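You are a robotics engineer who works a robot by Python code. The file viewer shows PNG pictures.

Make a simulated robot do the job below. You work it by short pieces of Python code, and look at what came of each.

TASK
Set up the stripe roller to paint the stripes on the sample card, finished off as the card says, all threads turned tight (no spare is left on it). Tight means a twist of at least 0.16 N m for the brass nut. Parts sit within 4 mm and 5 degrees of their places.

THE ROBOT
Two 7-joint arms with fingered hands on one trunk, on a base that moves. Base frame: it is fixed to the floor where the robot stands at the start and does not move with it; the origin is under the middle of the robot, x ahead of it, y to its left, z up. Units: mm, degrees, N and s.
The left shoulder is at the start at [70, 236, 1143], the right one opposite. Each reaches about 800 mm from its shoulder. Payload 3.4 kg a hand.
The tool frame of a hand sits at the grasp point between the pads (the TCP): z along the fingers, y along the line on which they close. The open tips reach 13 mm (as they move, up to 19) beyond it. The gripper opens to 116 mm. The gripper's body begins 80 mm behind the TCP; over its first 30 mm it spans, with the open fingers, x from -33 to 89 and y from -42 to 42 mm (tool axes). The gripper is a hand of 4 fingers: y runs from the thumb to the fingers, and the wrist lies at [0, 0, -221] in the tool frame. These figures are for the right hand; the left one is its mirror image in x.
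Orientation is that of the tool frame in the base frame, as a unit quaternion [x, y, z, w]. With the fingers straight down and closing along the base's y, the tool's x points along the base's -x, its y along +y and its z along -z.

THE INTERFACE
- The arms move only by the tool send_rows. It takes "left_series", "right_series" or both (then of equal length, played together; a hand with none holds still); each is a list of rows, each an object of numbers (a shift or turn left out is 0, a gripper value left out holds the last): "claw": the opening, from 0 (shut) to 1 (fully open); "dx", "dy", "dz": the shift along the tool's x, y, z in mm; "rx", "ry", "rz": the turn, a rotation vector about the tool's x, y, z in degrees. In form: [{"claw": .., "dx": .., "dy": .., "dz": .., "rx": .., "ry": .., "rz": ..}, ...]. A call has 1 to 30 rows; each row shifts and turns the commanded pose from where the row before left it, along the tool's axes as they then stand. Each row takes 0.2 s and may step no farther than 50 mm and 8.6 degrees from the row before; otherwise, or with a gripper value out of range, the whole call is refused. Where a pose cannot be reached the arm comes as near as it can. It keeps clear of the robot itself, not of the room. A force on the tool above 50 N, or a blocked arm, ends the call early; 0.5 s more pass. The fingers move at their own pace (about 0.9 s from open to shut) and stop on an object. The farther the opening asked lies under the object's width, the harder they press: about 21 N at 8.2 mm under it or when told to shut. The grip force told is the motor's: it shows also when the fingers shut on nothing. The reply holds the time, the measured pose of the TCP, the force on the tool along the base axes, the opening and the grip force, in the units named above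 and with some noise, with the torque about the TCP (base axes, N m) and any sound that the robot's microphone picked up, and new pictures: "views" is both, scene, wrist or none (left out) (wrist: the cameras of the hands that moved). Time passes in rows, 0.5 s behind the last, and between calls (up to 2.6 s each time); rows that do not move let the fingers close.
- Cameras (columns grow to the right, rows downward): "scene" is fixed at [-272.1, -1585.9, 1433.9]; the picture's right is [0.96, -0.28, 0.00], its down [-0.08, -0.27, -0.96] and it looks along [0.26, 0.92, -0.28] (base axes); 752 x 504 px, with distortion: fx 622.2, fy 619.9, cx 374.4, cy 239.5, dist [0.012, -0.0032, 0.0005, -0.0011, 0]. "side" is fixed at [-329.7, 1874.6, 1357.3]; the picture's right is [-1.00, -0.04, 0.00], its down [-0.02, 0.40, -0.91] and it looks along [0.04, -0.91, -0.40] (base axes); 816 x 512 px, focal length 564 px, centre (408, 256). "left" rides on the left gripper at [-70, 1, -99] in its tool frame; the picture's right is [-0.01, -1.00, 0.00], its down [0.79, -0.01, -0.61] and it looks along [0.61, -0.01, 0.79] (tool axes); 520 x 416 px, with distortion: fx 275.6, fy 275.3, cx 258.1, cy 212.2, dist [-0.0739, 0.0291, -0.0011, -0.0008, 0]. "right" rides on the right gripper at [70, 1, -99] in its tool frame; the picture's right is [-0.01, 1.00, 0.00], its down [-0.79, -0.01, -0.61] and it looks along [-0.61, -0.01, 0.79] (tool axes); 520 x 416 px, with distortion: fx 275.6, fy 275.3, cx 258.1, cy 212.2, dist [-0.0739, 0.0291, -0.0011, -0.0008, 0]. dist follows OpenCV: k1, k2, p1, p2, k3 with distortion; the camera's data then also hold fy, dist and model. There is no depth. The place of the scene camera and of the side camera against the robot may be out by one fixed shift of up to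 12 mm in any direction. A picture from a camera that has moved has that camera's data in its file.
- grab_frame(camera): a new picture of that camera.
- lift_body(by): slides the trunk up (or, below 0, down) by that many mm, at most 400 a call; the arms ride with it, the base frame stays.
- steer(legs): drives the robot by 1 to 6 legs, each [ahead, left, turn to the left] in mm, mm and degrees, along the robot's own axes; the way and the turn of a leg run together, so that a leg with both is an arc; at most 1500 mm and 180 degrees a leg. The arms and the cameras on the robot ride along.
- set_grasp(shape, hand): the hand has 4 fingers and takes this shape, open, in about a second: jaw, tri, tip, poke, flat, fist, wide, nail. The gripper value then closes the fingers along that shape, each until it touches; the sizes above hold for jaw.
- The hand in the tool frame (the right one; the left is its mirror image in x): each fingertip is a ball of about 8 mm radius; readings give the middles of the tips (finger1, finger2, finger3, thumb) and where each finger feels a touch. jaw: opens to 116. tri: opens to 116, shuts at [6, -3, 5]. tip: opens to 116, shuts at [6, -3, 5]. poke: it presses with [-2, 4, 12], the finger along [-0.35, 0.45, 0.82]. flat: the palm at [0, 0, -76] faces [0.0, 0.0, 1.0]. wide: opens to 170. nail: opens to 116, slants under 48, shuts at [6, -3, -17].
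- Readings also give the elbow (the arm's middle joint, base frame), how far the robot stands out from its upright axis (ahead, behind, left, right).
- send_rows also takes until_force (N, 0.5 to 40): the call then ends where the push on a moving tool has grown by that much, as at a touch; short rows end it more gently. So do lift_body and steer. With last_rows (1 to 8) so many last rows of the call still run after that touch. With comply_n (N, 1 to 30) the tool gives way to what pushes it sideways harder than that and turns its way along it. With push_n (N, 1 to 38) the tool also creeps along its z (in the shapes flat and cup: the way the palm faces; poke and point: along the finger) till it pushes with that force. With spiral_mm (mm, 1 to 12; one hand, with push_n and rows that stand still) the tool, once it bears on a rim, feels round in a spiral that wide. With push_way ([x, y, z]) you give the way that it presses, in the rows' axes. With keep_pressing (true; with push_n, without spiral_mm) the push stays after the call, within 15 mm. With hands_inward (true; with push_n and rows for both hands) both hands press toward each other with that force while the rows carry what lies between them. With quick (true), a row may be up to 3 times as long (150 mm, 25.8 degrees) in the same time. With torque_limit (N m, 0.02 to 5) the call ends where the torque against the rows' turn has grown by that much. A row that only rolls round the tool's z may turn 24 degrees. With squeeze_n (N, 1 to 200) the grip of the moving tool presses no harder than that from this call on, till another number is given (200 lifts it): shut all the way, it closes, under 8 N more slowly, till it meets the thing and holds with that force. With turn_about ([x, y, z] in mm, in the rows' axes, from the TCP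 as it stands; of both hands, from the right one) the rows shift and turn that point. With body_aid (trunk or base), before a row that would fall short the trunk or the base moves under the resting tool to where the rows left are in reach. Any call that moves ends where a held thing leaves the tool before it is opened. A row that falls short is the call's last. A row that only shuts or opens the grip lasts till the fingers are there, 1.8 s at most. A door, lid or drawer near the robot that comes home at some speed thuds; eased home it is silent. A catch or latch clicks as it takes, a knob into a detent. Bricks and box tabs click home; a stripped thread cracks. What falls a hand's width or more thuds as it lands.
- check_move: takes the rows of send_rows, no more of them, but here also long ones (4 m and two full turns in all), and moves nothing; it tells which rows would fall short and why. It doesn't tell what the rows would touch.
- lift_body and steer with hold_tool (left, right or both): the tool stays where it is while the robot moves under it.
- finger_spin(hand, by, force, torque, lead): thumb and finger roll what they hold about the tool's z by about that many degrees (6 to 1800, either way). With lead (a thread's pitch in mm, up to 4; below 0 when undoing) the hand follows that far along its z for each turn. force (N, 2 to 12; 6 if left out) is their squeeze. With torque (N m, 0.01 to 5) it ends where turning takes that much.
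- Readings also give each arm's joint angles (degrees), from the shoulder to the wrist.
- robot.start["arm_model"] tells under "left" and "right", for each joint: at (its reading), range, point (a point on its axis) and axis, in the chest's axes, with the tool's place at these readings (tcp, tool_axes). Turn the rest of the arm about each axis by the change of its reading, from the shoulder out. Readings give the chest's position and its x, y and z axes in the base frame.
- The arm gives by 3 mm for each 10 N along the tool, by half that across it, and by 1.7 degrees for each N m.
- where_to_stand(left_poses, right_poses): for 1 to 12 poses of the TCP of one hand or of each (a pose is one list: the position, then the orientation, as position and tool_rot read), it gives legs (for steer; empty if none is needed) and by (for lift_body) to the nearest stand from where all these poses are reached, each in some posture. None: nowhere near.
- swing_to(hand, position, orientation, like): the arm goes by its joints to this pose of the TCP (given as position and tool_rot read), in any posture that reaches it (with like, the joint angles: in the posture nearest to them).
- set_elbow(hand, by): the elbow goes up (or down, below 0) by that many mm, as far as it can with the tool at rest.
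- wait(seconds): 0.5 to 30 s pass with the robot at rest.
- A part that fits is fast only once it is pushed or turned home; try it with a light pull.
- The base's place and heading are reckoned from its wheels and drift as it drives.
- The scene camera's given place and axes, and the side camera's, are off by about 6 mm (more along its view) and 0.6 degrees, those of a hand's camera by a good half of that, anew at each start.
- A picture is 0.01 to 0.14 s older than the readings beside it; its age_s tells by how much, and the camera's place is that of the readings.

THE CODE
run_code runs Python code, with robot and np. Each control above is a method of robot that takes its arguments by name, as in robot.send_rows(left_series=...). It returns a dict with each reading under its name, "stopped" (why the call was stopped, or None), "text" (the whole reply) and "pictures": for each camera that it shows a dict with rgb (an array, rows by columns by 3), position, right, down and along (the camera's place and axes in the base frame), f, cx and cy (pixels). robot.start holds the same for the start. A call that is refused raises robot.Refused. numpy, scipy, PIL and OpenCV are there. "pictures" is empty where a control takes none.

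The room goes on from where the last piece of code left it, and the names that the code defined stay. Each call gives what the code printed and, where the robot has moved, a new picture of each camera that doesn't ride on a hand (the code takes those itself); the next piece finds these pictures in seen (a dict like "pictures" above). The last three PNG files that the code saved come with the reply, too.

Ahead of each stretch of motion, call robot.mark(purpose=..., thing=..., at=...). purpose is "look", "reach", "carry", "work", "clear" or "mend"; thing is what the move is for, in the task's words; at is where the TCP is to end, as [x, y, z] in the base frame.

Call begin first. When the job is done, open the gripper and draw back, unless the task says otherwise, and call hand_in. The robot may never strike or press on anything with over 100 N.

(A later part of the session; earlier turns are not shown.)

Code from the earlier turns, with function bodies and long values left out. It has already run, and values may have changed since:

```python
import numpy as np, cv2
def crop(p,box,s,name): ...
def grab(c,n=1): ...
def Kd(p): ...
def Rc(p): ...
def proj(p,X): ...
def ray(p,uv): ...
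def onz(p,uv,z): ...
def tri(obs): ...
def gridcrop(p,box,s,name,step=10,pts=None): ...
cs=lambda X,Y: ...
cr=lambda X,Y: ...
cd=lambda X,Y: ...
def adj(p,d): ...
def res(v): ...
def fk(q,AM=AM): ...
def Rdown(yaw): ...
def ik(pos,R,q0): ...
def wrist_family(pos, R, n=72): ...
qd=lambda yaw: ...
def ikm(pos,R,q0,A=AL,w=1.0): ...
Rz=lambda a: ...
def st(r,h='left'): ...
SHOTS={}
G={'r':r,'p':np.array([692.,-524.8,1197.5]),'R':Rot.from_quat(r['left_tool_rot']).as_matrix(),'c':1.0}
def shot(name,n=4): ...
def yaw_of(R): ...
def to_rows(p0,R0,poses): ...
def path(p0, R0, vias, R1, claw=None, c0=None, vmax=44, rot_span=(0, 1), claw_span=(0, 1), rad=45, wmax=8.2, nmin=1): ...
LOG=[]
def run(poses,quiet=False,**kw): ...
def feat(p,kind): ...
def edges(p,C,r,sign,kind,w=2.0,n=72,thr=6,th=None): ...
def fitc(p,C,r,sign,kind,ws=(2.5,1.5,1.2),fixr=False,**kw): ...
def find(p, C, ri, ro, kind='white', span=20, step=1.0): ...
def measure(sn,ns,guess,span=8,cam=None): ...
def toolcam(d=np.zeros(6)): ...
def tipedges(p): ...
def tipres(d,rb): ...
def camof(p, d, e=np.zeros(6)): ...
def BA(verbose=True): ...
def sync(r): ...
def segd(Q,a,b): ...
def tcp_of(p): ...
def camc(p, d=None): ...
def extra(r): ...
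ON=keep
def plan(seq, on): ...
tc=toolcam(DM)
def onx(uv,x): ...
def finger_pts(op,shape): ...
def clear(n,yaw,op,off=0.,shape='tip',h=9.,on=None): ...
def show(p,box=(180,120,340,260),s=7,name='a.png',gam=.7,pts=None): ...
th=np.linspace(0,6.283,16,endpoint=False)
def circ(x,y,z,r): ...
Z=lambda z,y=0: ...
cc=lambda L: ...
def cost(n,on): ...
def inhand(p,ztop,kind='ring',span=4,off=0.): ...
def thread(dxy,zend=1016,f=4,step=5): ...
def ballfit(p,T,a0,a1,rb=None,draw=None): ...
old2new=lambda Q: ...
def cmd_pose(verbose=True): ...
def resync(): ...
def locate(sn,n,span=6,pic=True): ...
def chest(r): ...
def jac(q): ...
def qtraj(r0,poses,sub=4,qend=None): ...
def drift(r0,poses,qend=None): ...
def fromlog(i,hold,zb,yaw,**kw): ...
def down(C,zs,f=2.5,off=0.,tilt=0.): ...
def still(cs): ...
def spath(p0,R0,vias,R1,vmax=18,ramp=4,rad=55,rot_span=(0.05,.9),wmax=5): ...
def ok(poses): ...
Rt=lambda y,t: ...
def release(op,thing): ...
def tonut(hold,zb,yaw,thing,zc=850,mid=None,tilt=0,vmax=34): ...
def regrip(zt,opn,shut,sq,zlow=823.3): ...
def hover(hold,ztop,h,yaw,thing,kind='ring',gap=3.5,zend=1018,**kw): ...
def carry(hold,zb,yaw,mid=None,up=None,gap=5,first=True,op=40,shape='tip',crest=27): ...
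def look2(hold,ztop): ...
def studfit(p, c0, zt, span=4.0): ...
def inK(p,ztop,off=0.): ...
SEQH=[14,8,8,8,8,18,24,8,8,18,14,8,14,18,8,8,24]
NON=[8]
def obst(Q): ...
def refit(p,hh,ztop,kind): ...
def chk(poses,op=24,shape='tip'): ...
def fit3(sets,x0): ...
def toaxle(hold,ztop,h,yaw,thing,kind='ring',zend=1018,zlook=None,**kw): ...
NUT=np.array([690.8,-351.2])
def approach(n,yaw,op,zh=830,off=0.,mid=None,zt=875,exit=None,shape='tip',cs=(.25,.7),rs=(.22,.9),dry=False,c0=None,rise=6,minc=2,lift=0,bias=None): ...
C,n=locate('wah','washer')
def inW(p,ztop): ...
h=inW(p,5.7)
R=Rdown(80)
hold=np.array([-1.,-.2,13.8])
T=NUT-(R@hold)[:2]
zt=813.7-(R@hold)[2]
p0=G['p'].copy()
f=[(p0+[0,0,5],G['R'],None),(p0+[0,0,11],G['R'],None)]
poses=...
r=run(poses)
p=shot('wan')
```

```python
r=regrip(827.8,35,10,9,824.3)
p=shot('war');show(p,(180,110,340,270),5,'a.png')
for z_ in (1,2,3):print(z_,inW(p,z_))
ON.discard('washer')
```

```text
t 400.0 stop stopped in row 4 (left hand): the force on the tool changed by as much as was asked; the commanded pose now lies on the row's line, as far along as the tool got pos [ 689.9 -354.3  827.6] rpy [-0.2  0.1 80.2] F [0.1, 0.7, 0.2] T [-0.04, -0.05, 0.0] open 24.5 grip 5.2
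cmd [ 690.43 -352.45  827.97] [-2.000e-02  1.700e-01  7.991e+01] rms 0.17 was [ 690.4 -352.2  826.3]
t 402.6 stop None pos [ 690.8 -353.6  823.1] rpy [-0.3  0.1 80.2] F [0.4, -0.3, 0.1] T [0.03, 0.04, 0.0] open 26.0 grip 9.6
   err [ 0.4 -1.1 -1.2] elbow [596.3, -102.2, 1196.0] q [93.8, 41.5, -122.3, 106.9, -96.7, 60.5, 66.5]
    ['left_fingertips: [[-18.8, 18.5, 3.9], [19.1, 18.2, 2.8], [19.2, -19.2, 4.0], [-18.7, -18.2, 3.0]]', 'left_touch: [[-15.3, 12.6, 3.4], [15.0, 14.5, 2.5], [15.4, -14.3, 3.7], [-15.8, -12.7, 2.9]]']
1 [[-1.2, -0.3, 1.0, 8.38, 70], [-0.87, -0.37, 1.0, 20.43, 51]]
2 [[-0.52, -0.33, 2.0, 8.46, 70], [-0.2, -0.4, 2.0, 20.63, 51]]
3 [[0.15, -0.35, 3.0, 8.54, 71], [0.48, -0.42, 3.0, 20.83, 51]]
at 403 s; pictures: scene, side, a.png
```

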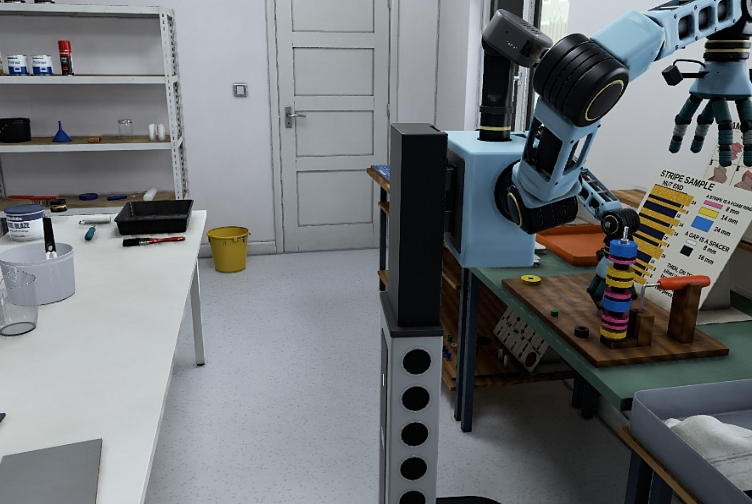

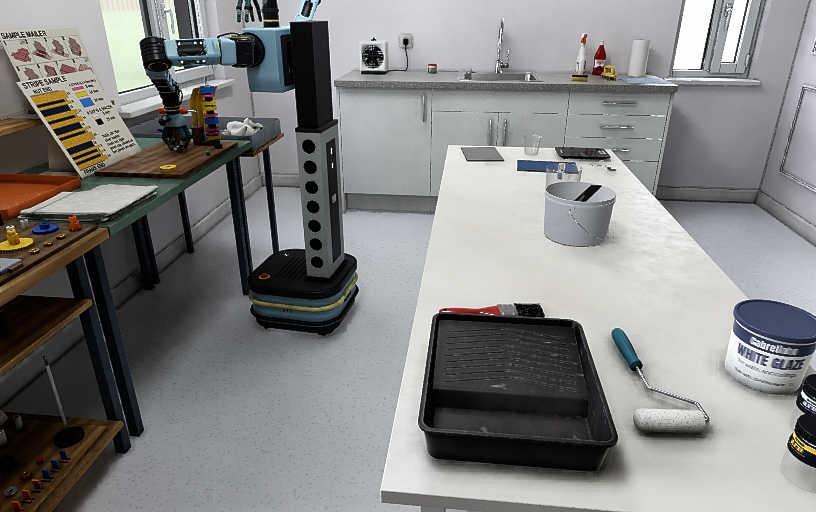

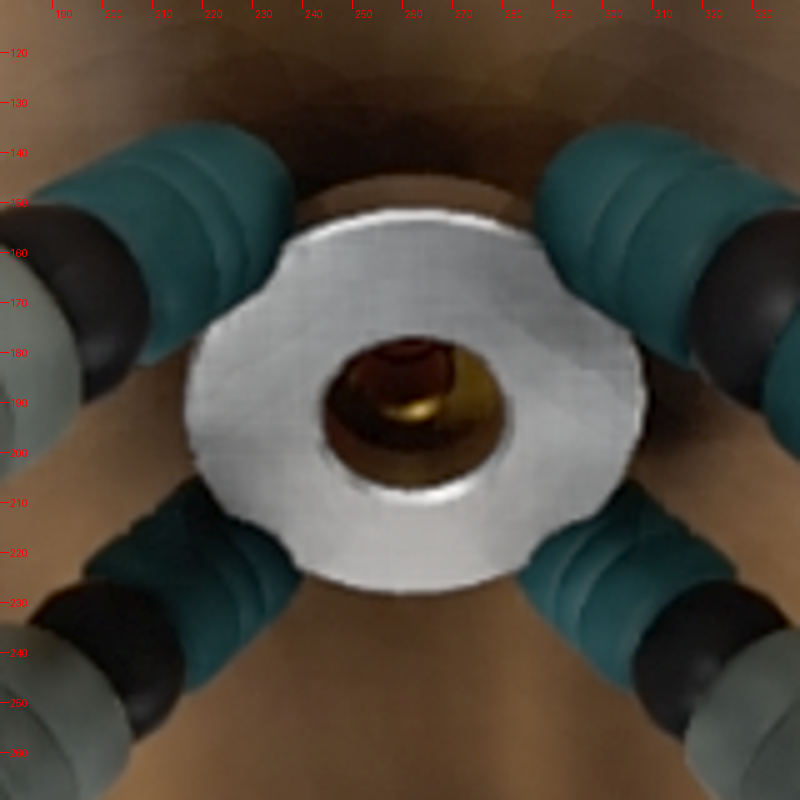

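```python
for p_,R_,r_ in LOG:
    if r_['left_shape']!='jaw':print(r_['clock'],r_['left_shape'],r_['left_opening'],r_['left_grasp_force'],r_['left_fingertips'],r_.get('left_touch'))
print(robot.start['text'][:3000])
print({k:(v if k!='tool_axes' else v) for k,v in robot.start['arm_model']['left'].items()} if isinstance(robot.start['arm_model']['left'],dict) else robot.start['arm_model']['left'])
print(robot.finger_spin.__doc__)
```

```text
8.6 nail 73.6 0.0 [[-18.7, 44.7, 4.7], [19.2, 45.1, 5.0], [18.6, -44.6, 4.5], [-19.2, -44.8, 4.9]] None
11.6 tip 62.0 0.0 [[-19.2, 42.4, 4.8], [18.5, 38.5, 4.4], [18.8, -39.0, 4.7], [-19.1, -38.4, 5.2]] [[-22.7, 44.6, 12.5], None, None, None]
13.1 tip 61.2 0.1 [[-18.3, 38.1, 5.1], [18.5, 38.5, 4.4], [18.8, -39.0, 4.7], [-19.1, -38.4, 5.2]] None
15.6 tip 57.4 0.1 [[-19.2, 36.7, 4.6], [18.5, 36.7, 5.3], [18.9, -35.9, 5.6], [-18.7, -37.1, 4.0]] None
18.0 tip 57.1 0.0 [[-19.2, 36.7, 4.6], [18.5, 36.7, 5.3], [18.7, -37.2, 4.1], [-18.7, -37.1, 4.0]] [None, [16.7, 40.4, 13.2], [18.5, -39.8, 13.7], None]
19.1 tip 39.7 6.4 [[-19.0, 28.2, 5.1], [18.9, 28.8, 4.7], [18.8, -28.2, 5.4], [-18.5, -26.5, 5.1]] [[-15.9, 22.8, 5.2], None, [15.4, -24.4, 6.6], [-18.4, -27.2, 10.6]]
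22.9 tip 38.4 9.1 [[-19.0, 27.5, 3.9], [19.1, 25.6, 4.1], [19.6, -28.1, 4.0], [-18.9, -26.3, 3.7]] [[-16.2, 22.0, 4.0], [17.8, 22.1, 4.1], [16.7, -23.2, 3.8], [-17.6, -21.5, 3.6]]
24.9 tip 38.4 8.7 [[-19.0, 27.5, 3.9], [19.1, 25.6, 4.1], [19.6, -28.1, 4.0], [-18.9, -26.3, 3.7]] [[-16.4, 22.3, 3.9], [16.6, 22.2, 3.6], [16.3, -23.5, 4.0], [-17.1, -21.5, 3.8]]
27.6 tip 38.4 9.4 [[-19.0, 27.5, 3.9], [19.1, 25.6, 4.1], [19.6, -28.1, 4.0], [-18.9, -26.3, 3.7]] [[-15.6, 21.8, 4.8], [16.8, 22.7, 3.8], [16.6, -23.1, 4.2], [-17.1, -22.0, 3.9]]
28.8 tip 52.3 0.2 [[-19.4, 33.8, 4.0], [18.7, 34.2, 4.5], [19.5, -34.9, 4.7], [-18.9, -34.2, 3.5]] None
32.4 tip 24.5 0.0 [[-18.6, 21.5, 4.9], [18.8, 21.3, 5.1], [19.0, -19.4, 5.0], [-19.1, -21.1, 5.3]] None
34.4 tip 24.6 0.1 [[-18.6, 21.5, 4.9], [18.8, 21.3, 5.1], [19.0, -19.4, 5.0], [-19.1, -21.1, 5.3]] [[-18.8, 23.2, 14.4], None, None, None]
35.8 tip 4.9 4.9 [[-19.7, 10.9, 4.0], [18.7, 10.1, 3.8], [18.7, -8.6, 4.1], [-19.0, -7.7, 4.9]] [[-14.2, 7.2, 5.7], [14.1, 6.4, 5.9], [14.4, -5.9, 6.4], [-14.9, -5.1, 5.6]]
37.3 tip 0.2 4.9 [[-18.5, 8.3, 5.6], [18.6, 6.9, 4.6], [19.0, -7.1, 5.3], [-19.5, -4.9, 4.7]] None
40.2 nail 27.8 0.0 [[-19.4, 22.9, -18.6], [19.9, 22.1, -17.5], [18.3, -22.5, -18.2], [-18.6, -21.7, -17.0]] None
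44.3 nail 39.5 0.1 [[-18.9, 26.5, -15.6], [18.6, 26.0, -16.1], [18.0, -26.2, -15.9], [-19.3, -26.2, -16.0]] None
46.2 nail 40.4 0.1 [[-18.9, 26.5, -15.6], [18.6, 26.0, -16.1], [18.0, -26.2, -15.9], [-18.9, -26.6, -15.0]] [[-18.5, 26.1, -6.5], [19.2, 25.9, -5.5], None, [-18.8, -26.1, -6.5]]
47.3 nail 24.6 0.1 [[-19.3, 22.9, -16.6], [18.5, 15.6, -17.8], [19.4, -15.7, -18.2], [-18.5, -22.5, -17.2]] None
48.2 nail 17.9 5.1 [[-18.4, 21.8, -17.7], [18.8, 6.4, -17.8], [19.7, -5.9, -17.4], [-19.2, -20.8, -18.2]] [[-18.3, 16.8, -13.7], None, None, [-19.4, -15.2, -17.4]]
49.4 nail 17.8 5.1 [[-19.4, 20.9, -18.0], [18.8, 6.4, -17.8], [19.7, -5.9, -17.4], [-19.2, -20.8, -18.2]] [[-18.0, 15.2, -16.6], None, None, [-19.2, -15.5, -16.2]]
52.6 nail 17.7 5.2 [[-19.4, 20.9, -18.0], [18.8, 6.4, -17.8], [19.7, -5.9, -17.4], [-19.2, -20.8, -18.2]] [[-17.5, 14.7, -15.2], None, None, [-19.8, -15.0, -15.7]]
54.0 nail 6.0 0.0 [[-19.0, 14.6, -16.9], [19.0, 6.5, -16.1], [19.8, -6.4, -16.3], [-19.3, -13.8, -18.2]] None
55.0 nail 44.2 0.1 [[-19.9, 27.0, -15.8], [19.0, 26.9, -14.5], [18.6, -26.8, -15.7], [-19.1, -26.8, -14.9]] None
57.5 nail 22.7 0.0 [[-18.8, 19.9, -17.3], [20.0, 20.6, -17.1], [20.5, -19.8, -16.3], [-18.2, -19.9, -16.2]] [None, None, None, [-19.2, -11.7, -18.5]]
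58.4 nail 23.8 0.0 [[-18.8, 19.9, -17.3], [19.2, 20.1, -18.2], [18.6, -20.3, -18.0], [-19.2, -20.7, -17.8]] [None, None, None, [-20.4, -13.4, -19.5]]
59.6 nail 24.0 0.1 [[-18.8, 19.9, -17.3], [19.2, 20.1, -18.2], [18.6, -20.3, -18.0], [-19.2, -20.7, -17.8]] None
60.9 nail 34.6 0.1 [[-18.9, 25.4, -16.8], [18.9, 24.8, -16.3], [18.6, -25.3, -16.5], [-18.7, -24.9, -17.0]] [None, None, None, [-20.6, -18.2, -18.8]]
61.8 nail 46.4 0.1 [[-19.5, 28.0, -13.5], [19.1, 28.3, -13.4], [18.8, -28.0, -14.0], [-19.2, -28.3, -14.4]] None
94.8 nail 41.4 0.1 [[-18.5, 26.6, -14.9], [19.1, 26.9, -14.8], [18.7, -27.3, -14.4], [-18.9, -26.0, -14.9]] None
96.9 nail 41.0 0.0 [[-18.5, 26.6, -14.9], [19.1, 26.9, -14.8], [18.7, -27.3, -14.4], [-18.9, -26.0, -14.9]] None
100.2 nail 15.4 18.3 [[-18.9, 17.9, -20.1], [20.0, 5.3, -19.8], [18.9, -4.4, -18.6], [-18.3, -18.5, -19.1]] [[-18.9, 15.3, -11.9], None, None, [-17.1, -16.7, -12.3]]
101.1 nail 14.3 17.9 [[-19.9, 17.7, -17.7], [20.0, 5.3, -19.8], [18.9, -4.4, -18.6], [-19.1, -17.0, -18.7]] [[-19.0, 16.6, -10.0], None, None, [-15.2, -16.1, -11.0]]
101.9 nail 14.3 18.1 [[-19.9, 17.7, -17.7], [20.0, 5.3, -19.8], [18.9, -4.4, -18.6], [-19.1, -17.0, -18.7]] [[-18.9, 16.4, -9.8], None, None, [-16.0, -16.1, -11.5]]
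103.4 nail 0.3 5.0 [[-18.6, 6.3, -18.3], [19.3, 5.5, -16.0], [19.0, -5.6, -16.0], [-19.9, -8.2, -16.4]] None
clock: 0.0
left_position: [458.0, -0.4, 1197.5]
left_tool_rot: [0.0, 1.0, 0.002, 0.0]
left_wrist_force: [-0.4, 0.0, 0.5]
left_ft_torque: [-0.01, 0.02, 0.02]
left_opening: 115.5
left_grasp_force: 0.1
left_shape: jaw
left_fingertips: [[-19.2, 65.5, 5.3], [19.7, 65.5, 4.9], [19.1, -66.1, 5.0], [-19.2, -65.4, 4.9]]
left_joint angles: [118.9, 4.3, -78.4, 59.7, -70.0, 115.2, -27.2]
left_elbow: [307.6, 229.0, 1279.5]
right_position: [300.5, -315.3, 1235.1]
right_tool_rot: [-0.001, 1.0, 0.0, -0.001]
right_wrist_force: [0.2, -0.7, -0.3]
right_ft_torque: [0.03, -0.01, 0.03]
right_opening: 115.6
right_grasp_force: 0.0
right_shape: jaw
right_fingertips: [[19.2, 67.0, 4.5], [-18.9, 66.0, 4.4], [-19.0, -66.8, 4.9], [18.6, -66.4, 4.9]]
right_joint angles: [17.4, 136.0, 18.6, 105.3, -33.9, 107.2, 115.0]
right_elbow: [35.9, -420.6, 1345.5]
trunk travel left (down, up): [-650.0, 290.0]
robot x, y, heading: [1.7, 0.9, 0.0]
stands out: [553.0, 263.0, 298.0, 497.0]
chest position: [2.2, -1.9, 1143.4]
chest axes: [[1.0, 0.0, -0.002], [0.0, 1.0, 0.0012], [0.002, -0.0012, 1.0]]
{'at': [118.94, 4.33, -78.44, 59.67, -70.04, 115.16, -27.18], 'range': [[-66.0, 170.0], [-23.0, 147.0], [-147.0, 147.0], [2.0, 144.0], [-164.0, 164.0], [-115.0, 115.0], [-172.0, 172.0]], 'point': [[67.7, 170.5, 0.0], [67.7, 237.4, -0.1], [139.2, 243.7, 39.7], [305.1, 230.3, 138.5], [367.2, 168.2, 188.9], [452.2, 2.1, 277.2], [452.4, 2.0, 222.2]], 'axis': [[0.0, -1.0, 0.0012], [-0.4857, 0.001, 0.8741], [-0.8716, -0.0761, -0.4842], [0.4891, -0.2009, -0.8488], [-0.412, 0.8045, -0.4278], [0.8896, 0.4568, 0.0023], [-0.0034, 0.0015, 1.0]], 'slides': [False, False, False, False, False, False, False], 'tcp': [453.0, 1.8,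 55.8], 'tool_axes': [[-1.0, 0.0, -0.0034], [0.0, 1.0, -0.0015], [0.0034, -0.0015, -1.0]]}
None
at 403 s; pictures: none, as the robot has not moved
```

```python
hold=(-.7,-.35);ztop=1.5
poses,T=carry(hold,ztop+8,80,gap=6,op=26)
robot.mark(purpose='carry',thing='silver washer',at=[*map(float,T),1055])
r=run(poses);extra(r)
assert not r['stopped'] and sum(t is not None for t in r['left_touch'])>=3
p=shot('hov',2);show(p,(160,40,360,280),3,'b.png')
hh=inW(p,ztop);print(hh)
r=thread((0,0),zend=1070,f=3)
if r['stopped']:resync()
p,zt=look2(hold,ztop);zt+=.7*(r['left_position'][2]-G['p'][2]);print(studfit(p,hold,zt))
```

```text
(16, 'axle') 12 [[634.0, -437.0, 1114.0], [611.0, -473.0, 1113.0], [597.0, -494.0, 1103.0], [596.0, -496.0, 1093.0]]
t 406.5 stop None pos [ 596.4 -496.7 1091.6] rpy [ 0.3  0.  80. ] F [0.6, -0.3, 0.6] T [-0.01, 0.02, -0.02] open 25.5 grip 8.9
   err [ 0.7 -0.5 -1.4] elbow [591.5, -191.0, 1329.9] q [122.0, 21.8, -98.3, 108.8, -60.6, 84.7, 83.5]
    ['left_fingertips: [[-19.0, 18.6, 2.9], [19.1, 18.2, 2.8], [19.2, -18.5, 4.8], [-18.7, -18.2, 3.0]]', 'left_touch: [[-14.2, 13.1, 3.5], [14.6, 13.7, 3.6], [16.1, -13.9, 5.2], [-14.8, -14.5, 2.7]]']
[[-0.59, -0.49, 1.5, 8.42, 60], [-0.54, -0.94, 1.5, 20.35, 42]]
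t 408.0 stop None pos [ 596.8 -497.1 1070. ] rpy [ 0.3  0.  80. ] F [1.0, -0.3, -0.7] T [-0.01, 0.01, 0.01] open 25.5 grip 9.5
   err [ 1.1 -0.9  0. ] elbow [593.7, -194.3, 1315.8] q [120.2, 21.6, -100.0, 110.2, -62.9, 82.4, 84.3]
    ['left_fingertips: [[-19.0, 18.6, 2.9], [19.1, 18.2, 2.8], [19.2, -18.5, 4.8], [-18.7, -18.2, 3.0]]', 'left_touch: [[-14.7, 13.6, 3.8], [14.2, 13.3, 3.1], [16.0, -13.5, 4.4], [-15.2, -13.5, 2.4]]']
pred [[262.6 204.9]] zt -7.5
(array([ 3.3 , -2.65, -7.5 ]), 131, np.float64(15.4))
at 408 s; pictures: scene, side, b.png, a.png
```

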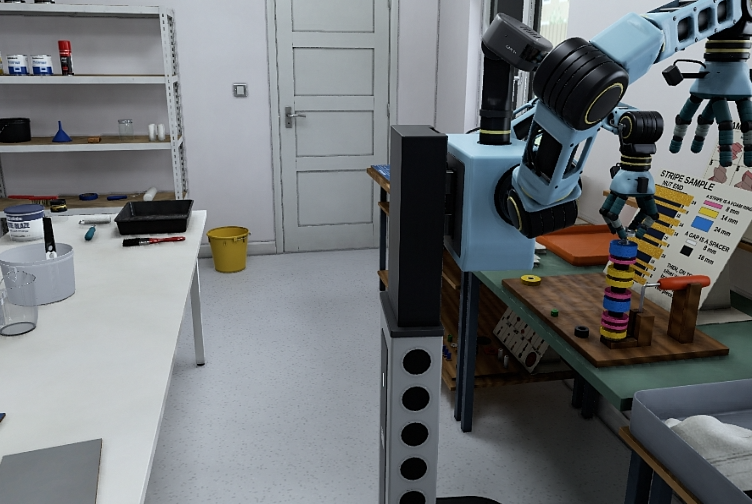

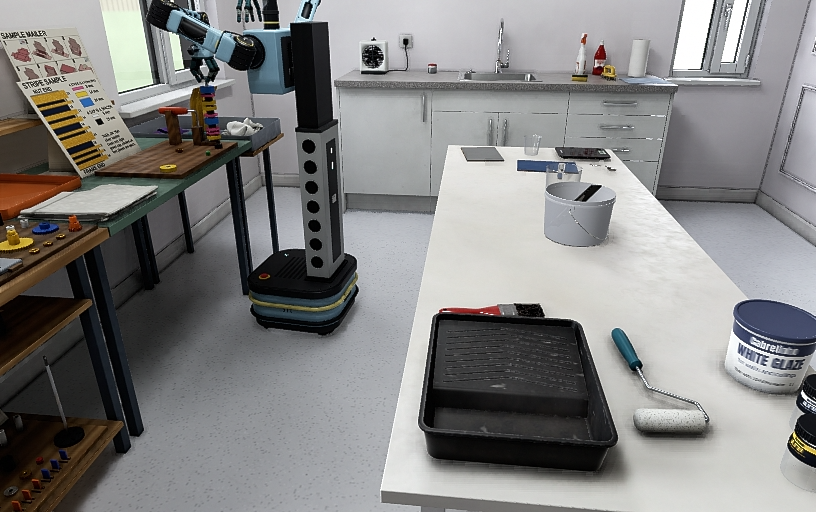

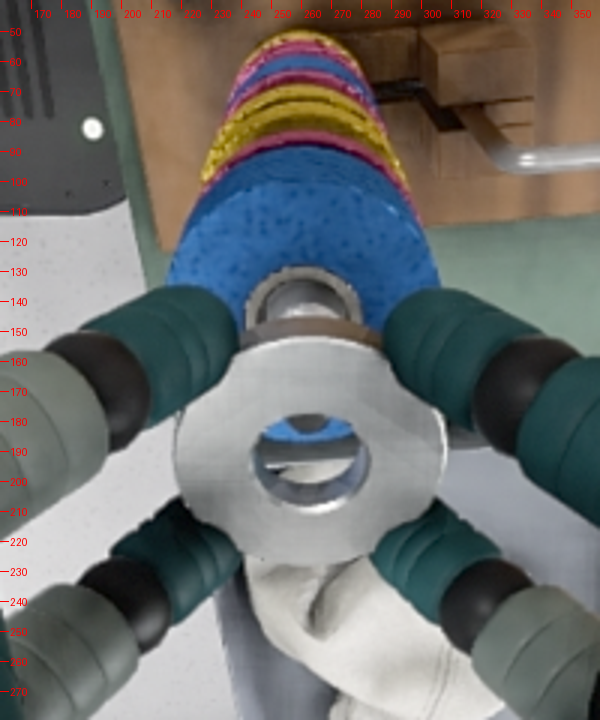

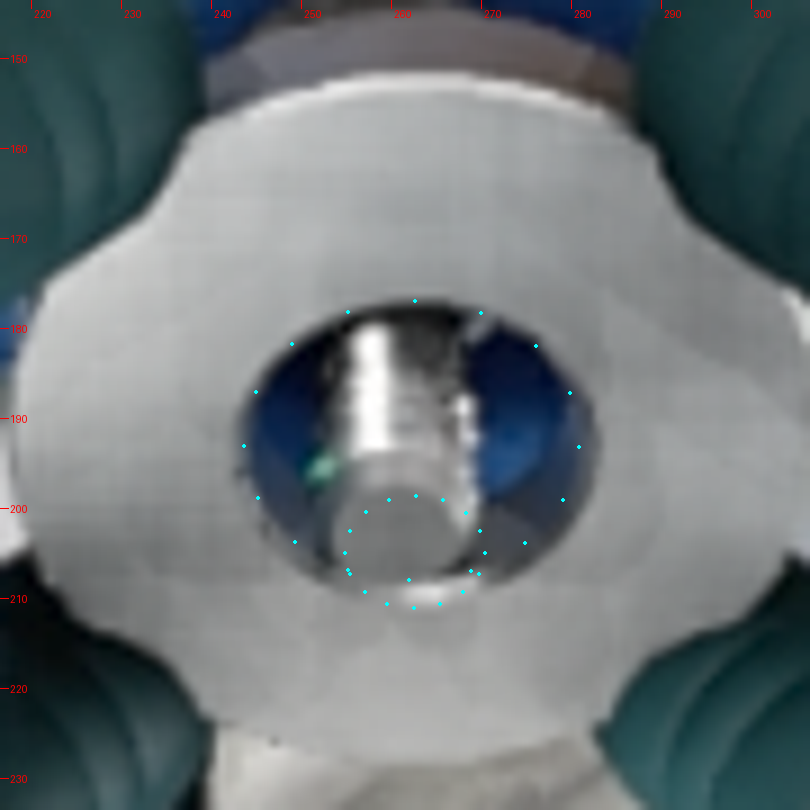

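```python
s=onz(tc,np.array([[260.4,203.]]),-7.5)[0];d=s[:2]-[-.55,-.6];print(d)
T=(G['p']+G['R']@[d[0],d[1],0])[:2]
r=run([(np.array([*T,z]),G['R'],None) for z in (1067,1063.5,1060,1057.5,1055.5,1054,1052.5,1051)],until_force=3);extra(r)
if r['stopped']:resync()
p=shot('was');show(p,(200,140,330,270),7,'a.png')
```

```text
[-1.1535097  1.1951143]
t 410.0 stop stopped in row 7 (left hand): the force on the tool changed by as much as was asked; the commanded pose now lies on the row's line, as far along as the tool got pos [ 595.5 -494.6 1055.2] rpy [ 0.3  0.  80. ] F [0.3, 0.6, -0.2] T [0.0, 0.05, -0.02] open 25.3 grip 9.0
   err [0.7 0.3 4.2] elbow [593.6, -193.1, 1313.8] q [119.1, 21.8, -101.2, 111.6, -64.6, 80.7, 85.1]
    ['left_fingertips: [[-18.8, 18.0, 4.1], [18.9, 17.4, 3.6], [19.2, -18.5, 4.8], [-18.7, -18.2, 3.0]]', 'left_touch: [[-14.6, 12.1, 3.3], [14.6, 13.1, 4.3], [15.8, -14.5, 3.8], [-15.5, -13.4, 3.3]]']
cmd [ 594.25 -495.19 1055.63] [-4.000e-02 -7.000e-02  7.995e+01] rms 0.17 was [ 594.8 -494.9 1051. ]
at 410 s; pictures: scene, side, a.png
```

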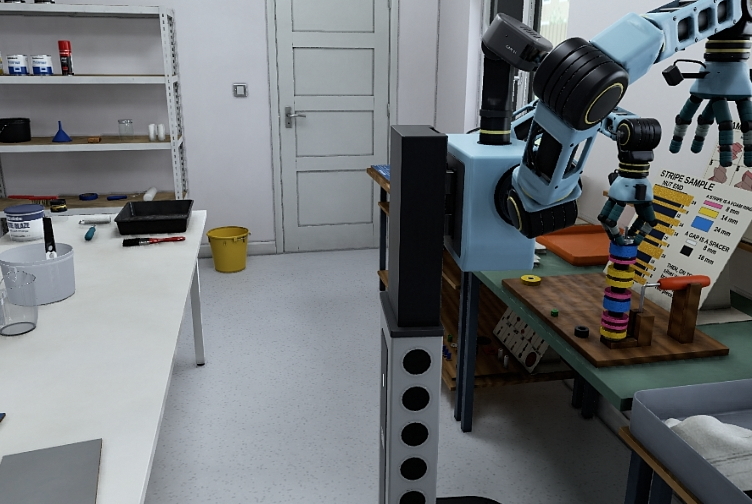

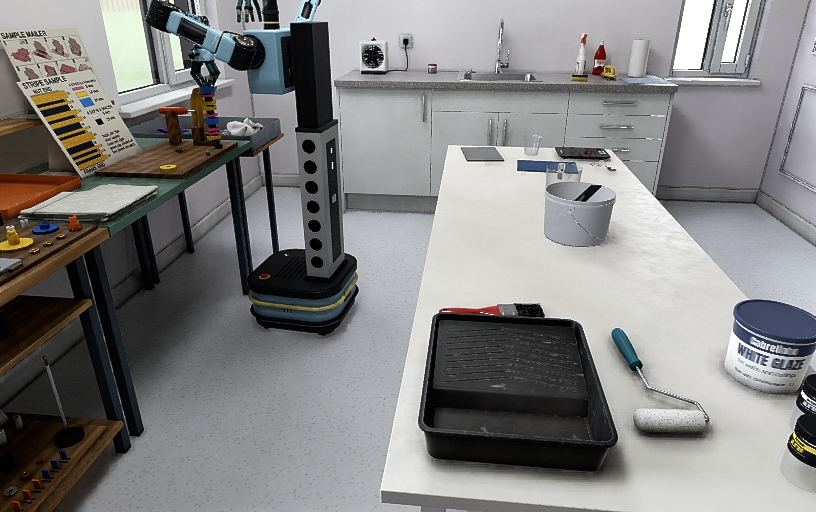

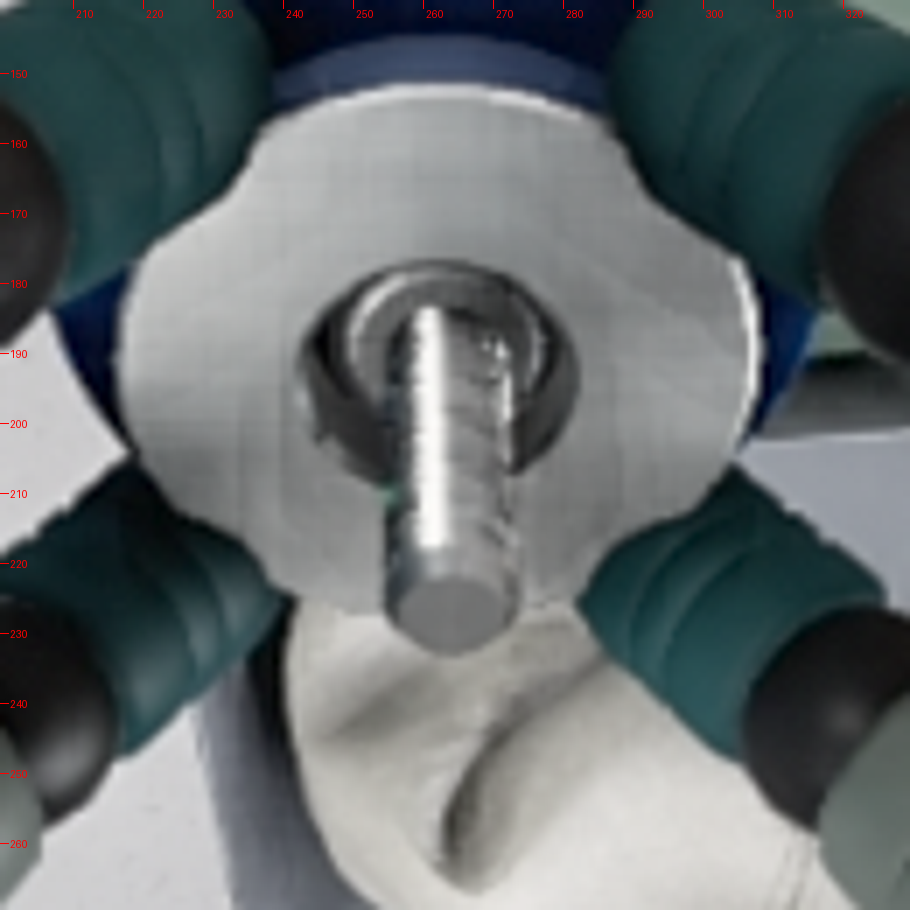

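```python
robot.mark(purpose='clear',thing='silver washer',at=[*map(float,G['p']+[0,0,3])])
p0=G['p'].copy()
r=run([(p0+[0,0,.5],G['R'],40/116),(p0+[0,0,2],G['R'],None),(p0+[0,0,3],G['R'],None)]);extra(r)
p=shot('wal');show(p,(200,130,330,260),7,'a.png')
q=grab('scene',4);gridcrop(q,(595,210,655,270),12,'b.png')
q=grab('side',4);gridcrop(q,(185,65,230,110),16,'c.png')
for z_ in (7,8,9):print(inW(p,z_))
```

```text
t 411.8 stop None pos [ 594.9 -495.5 1058.7] rpy [ 0.3  0.  80. ] F [0.1, -0.4, -0.2] T [0.01, -0.02, 0.0] open 39.9 grip 0.1
   err [ 0.7 -0.3  0.1] elbow [593.2, -192.7, 1314.8] q [119.3, 21.9, -100.9, 111.5, -64.2, 81.1, 85.1]
    ['left_fingertips: [[-18.6, 27.6, 5.0], [19.3, 27.7, 3.6], [19.3, -27.8, 5.4], [-19.4, -28.1, 3.4]]']
[[-2.9, 0.23, 7.0, 7.48, 38], [-2.08, -1.01, 7.0, 20.07, 68]]
[[-2.3, 0.19, 8.0, 7.55, 39], [-1.46, -1.04, 8.0, 20.25, 68]]
[[-1.71, 0.18, 9.0, 7.63, 43], [-0.83, -1.07, 9.0, 20.43, 68]]
at 412 s; pictures: scene, side, a.png, b.png, c.png
```

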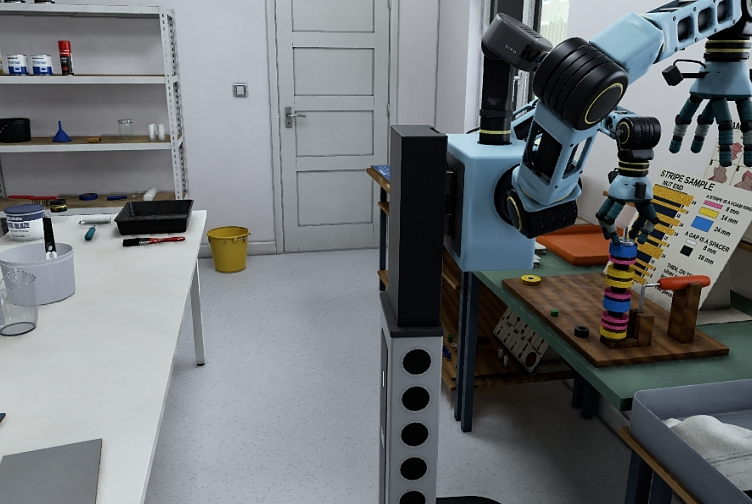

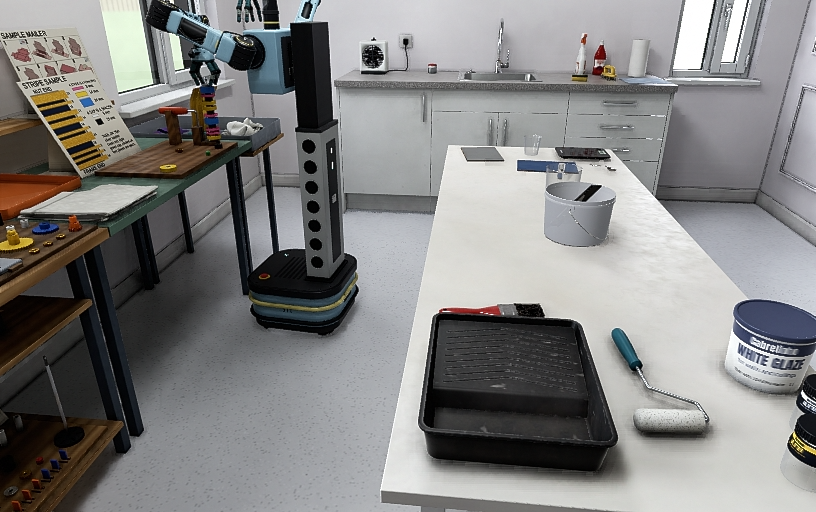

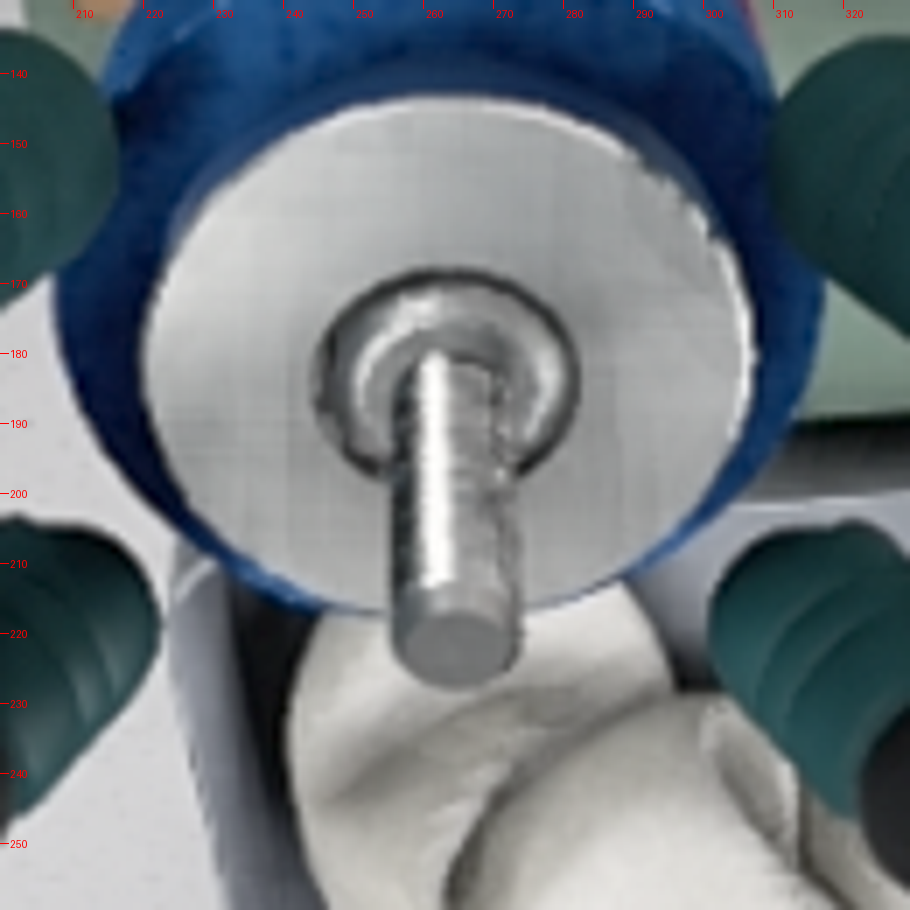

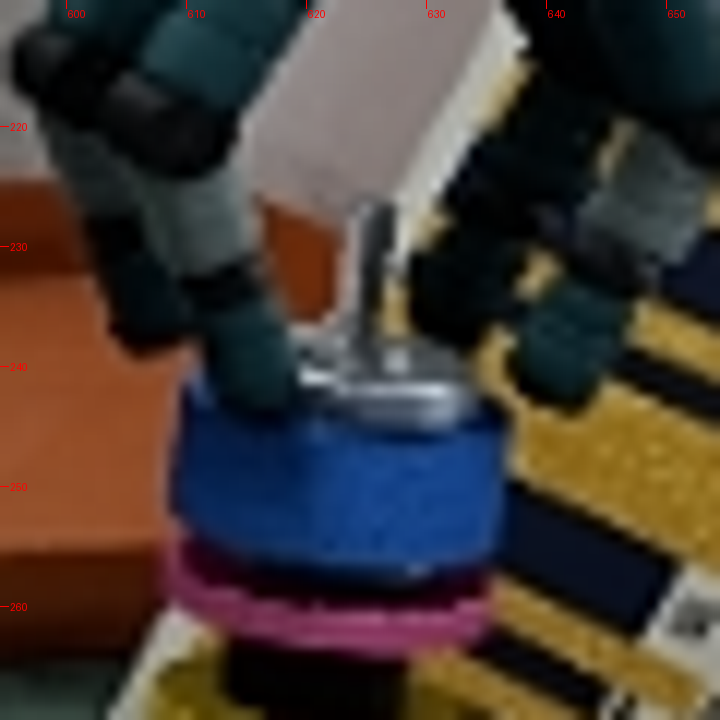

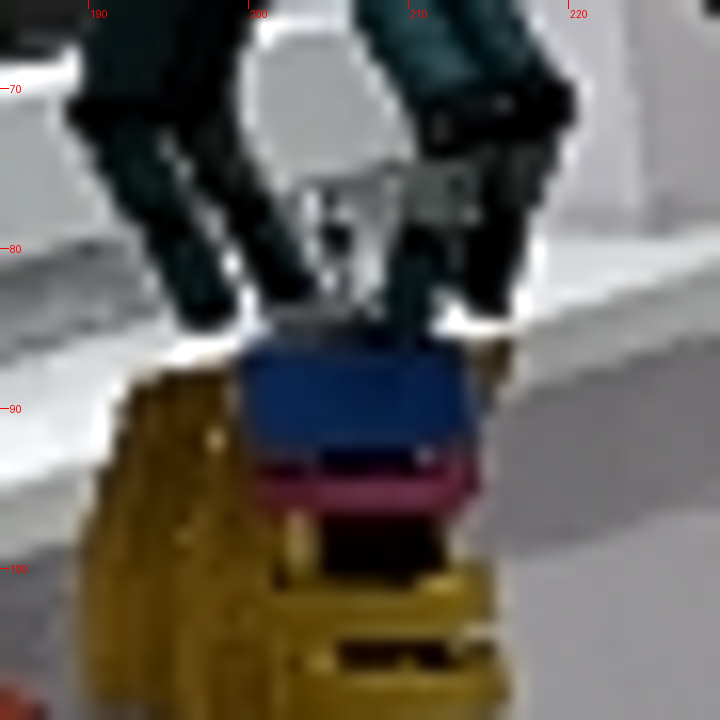

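```python
SEQH.append(8);NON[0]=18
p0=G['p'].copy();R0=G['R'];R1=Rdown(120);T=NUT.copy();out=-R0[:,0]*[1,1,0]
f=[(p0+[0,0,12],R0,None)]
poses=f+path(f[-1][0],R0,[f[-1][0]+out*50+[0,0,10],f[-1][0]+out*115+[10,0,0],[*T,900],[*T,837]],R1,claw=24/116,c0=G['c'],rot_span=(.3,.9),claw_span=(.35,.8),rad=40)
ok(poses);print([q.round().tolist() for q,_,_ in poses]);w=chk(poses,40);print(w)
assert min(w)[0]>5
robot.mark(purpose='reach',thing='brass nut',at=[*map(float,T),814.5])
r=run(poses);extra(r)
C,n=locate('nuth','nut')
p=SHOTS['nuth'];show(p,(210,120,320,220),8,'b.png')
```

```text
[[594.0, -495.0, 1071.0], [597.0, -478.0, 1074.0], [606.0, -440.0, 1078.0], [619.0, -399.0, 1071.0], [636.0, -377.0, 1039.0], [652.0, -369.0, 999.0], [668.0, -362.0, 959.0], [683.0, -355.0, 918.0], [690.0, -351.0, 876.0], [691.0, -351.0, 848.0], [691.0, -351.0, 837.0]]
[(7, 'pile'), (8, 'axle'), (20, 'pile'), (48, 'pile'), (65, 'pile'), (64, 'pile'), (67, 'pile'), (74, 'pile'), (78, 'pile'), (70, 'post1'), (68, 'post1')]
t 415.3 stop None pos [ 690.2 -350.5  836.1] rpy [  0.   0. 120.] F [0.0, 0.2, -0.4] T [-0.01, 0.0, -0.03] open 25.0 grip 0.1
   err [-0.6  0.7 -0.9] elbow [596.0, -103.0, 1203.1] q [97.3, 42.1, -122.9, 108.4, -93.9, 61.8, 105.8]
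    ['left_fingertips: [[-18.7, 20.0, 3.3], [18.8, 19.5, 4.2], [18.7, -19.7, 5.3], [-19.7, -19.2, 3.6]]']
nut seen [ 689.4 -352.6  814.6] 5.03 69 5.03 69 shift [-3.   0.2] in tool [ 0.5  1.9 22.4]
at 415 s; pictures: scene, side, a.png, b.png
```

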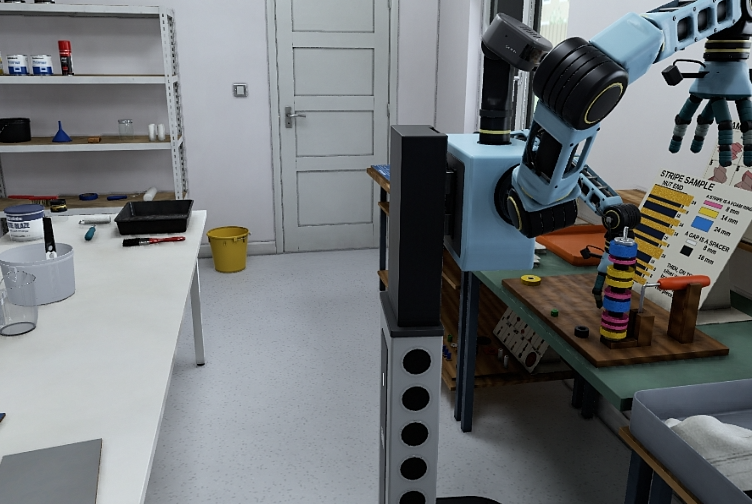

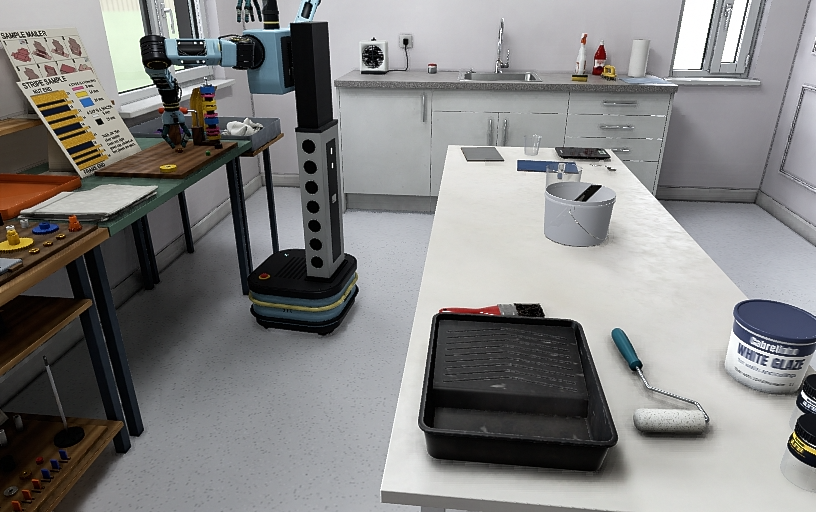

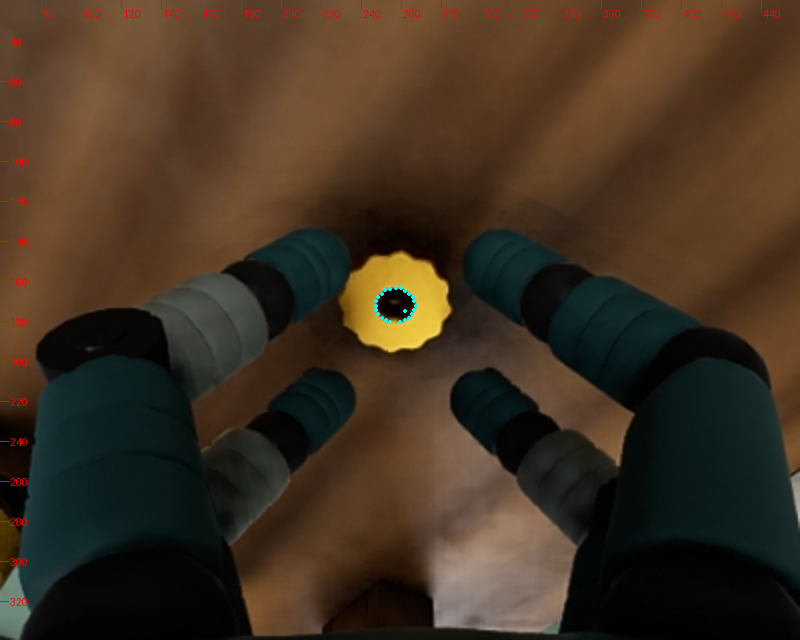

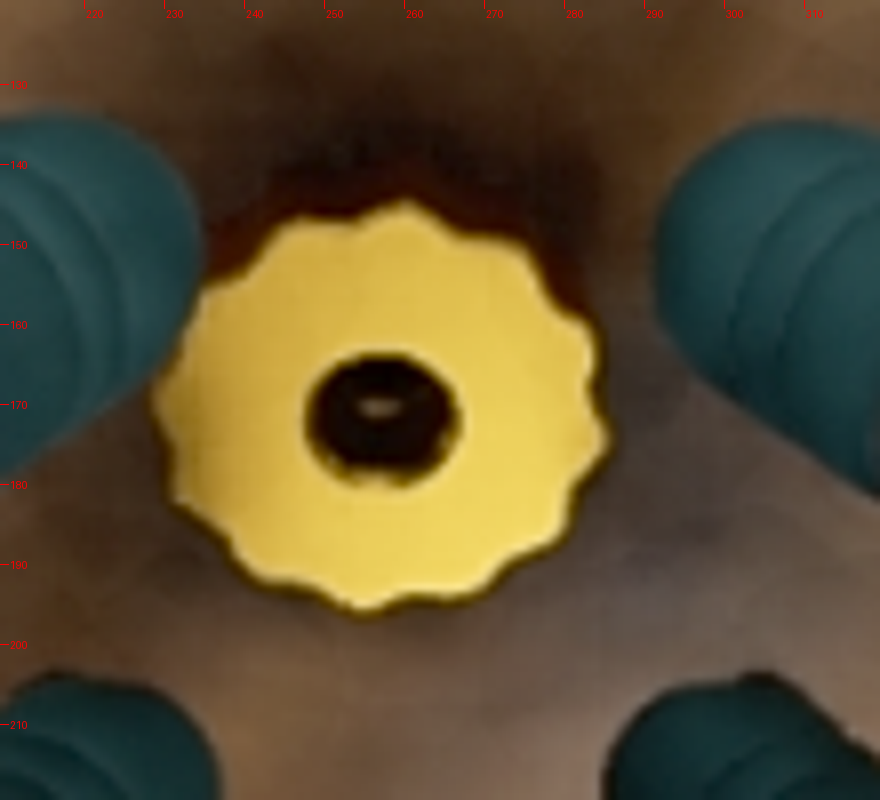

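```python
def inN(p,ztop,c0=(0,0)):
    c=camc(p);C=p['cp']+p['cR']@[c0[0],c0[1],ztop];C=find(c,C,5.2,10,'Y',span=3,step=.5);f=fitc(c,C,4.9,1,'Y',ws=(1.5,1.,.8))
    return (p['cR'].T@(f['C']-p['cp'])).round(2).tolist()+[round(float(f['r']),2),f['n']] if f else None
r=down(C,(831,826,821,817.5,815.3,814.4),f=2.5);extra(r)
assert G['p'][2]<816
p=shot('nutd');h=inN(p,.8);print(h)
assert np.hypot(*h[:2])<2
r=run(still([0,None,None]),squeeze_n=7);extra(r)
p=shot('nutg');show(p,(200,130,330,250),7,'a.png')
for z_ in (0,1,2):print(inN(p,z_))
```

```text
t 416.9 stop None pos [ 689.3 -353.2  815. ] rpy [  0.   0. 120.] F [0.2, 0.7, 0.0] T [0.01, -0.01, 0.02] open 25.0 grip 0.1
   err [ 0.1 -0.5  0.6] elbow [599.6, -109.9, 1193.0] q [94.5, 40.6, -123.6, 106.6, -95.9, 59.7, 106.6]
    ['left_fingertips: [[-18.7, 20.0, 3.3], [18.8, 19.5, 4.2], [18.7, -19.7, 5.3], [-19.7, -19.2, 3.6]]']
[-0.75, -0.4, 0.8, 5.01, 72]
t 418.8 stop None pos [ 690.3 -352.   813.5] rpy [  0.   0. 120.] F [0.9, 1.8, -0.6] T [-0.01, -0.01, 0.01] open 0.0 grip 7.1
   err [ 1.1  0.7 -0.9] elbow [599.6, -109.9, 1193.0] q [94.5, 40.6, -123.6, 106.6, -96.0, 59.7, 106.6]
    ['left_fingertips: [[-18.8, 10.3, 4.2], [18.8, 7.1, 4.0], [18.7, -7.2, 4.3], [-18.3, -6.0, 3.9]]', 'left_touch: [[-14.0, 8.2, 4.1], [13.7, 4.8, 3.1], [14.1, -4.5, 4.6], [-13.7, -3.2, 4.4]]']
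[-1.63, 0.74, 0.0, 5.02, 72]
[-0.95, 0.72, 1.0, 5.06, 72]
[-0.28, 0.71, 2.0, 5.11, 72]
at 419 s; pictures: scene, side, a.png
```

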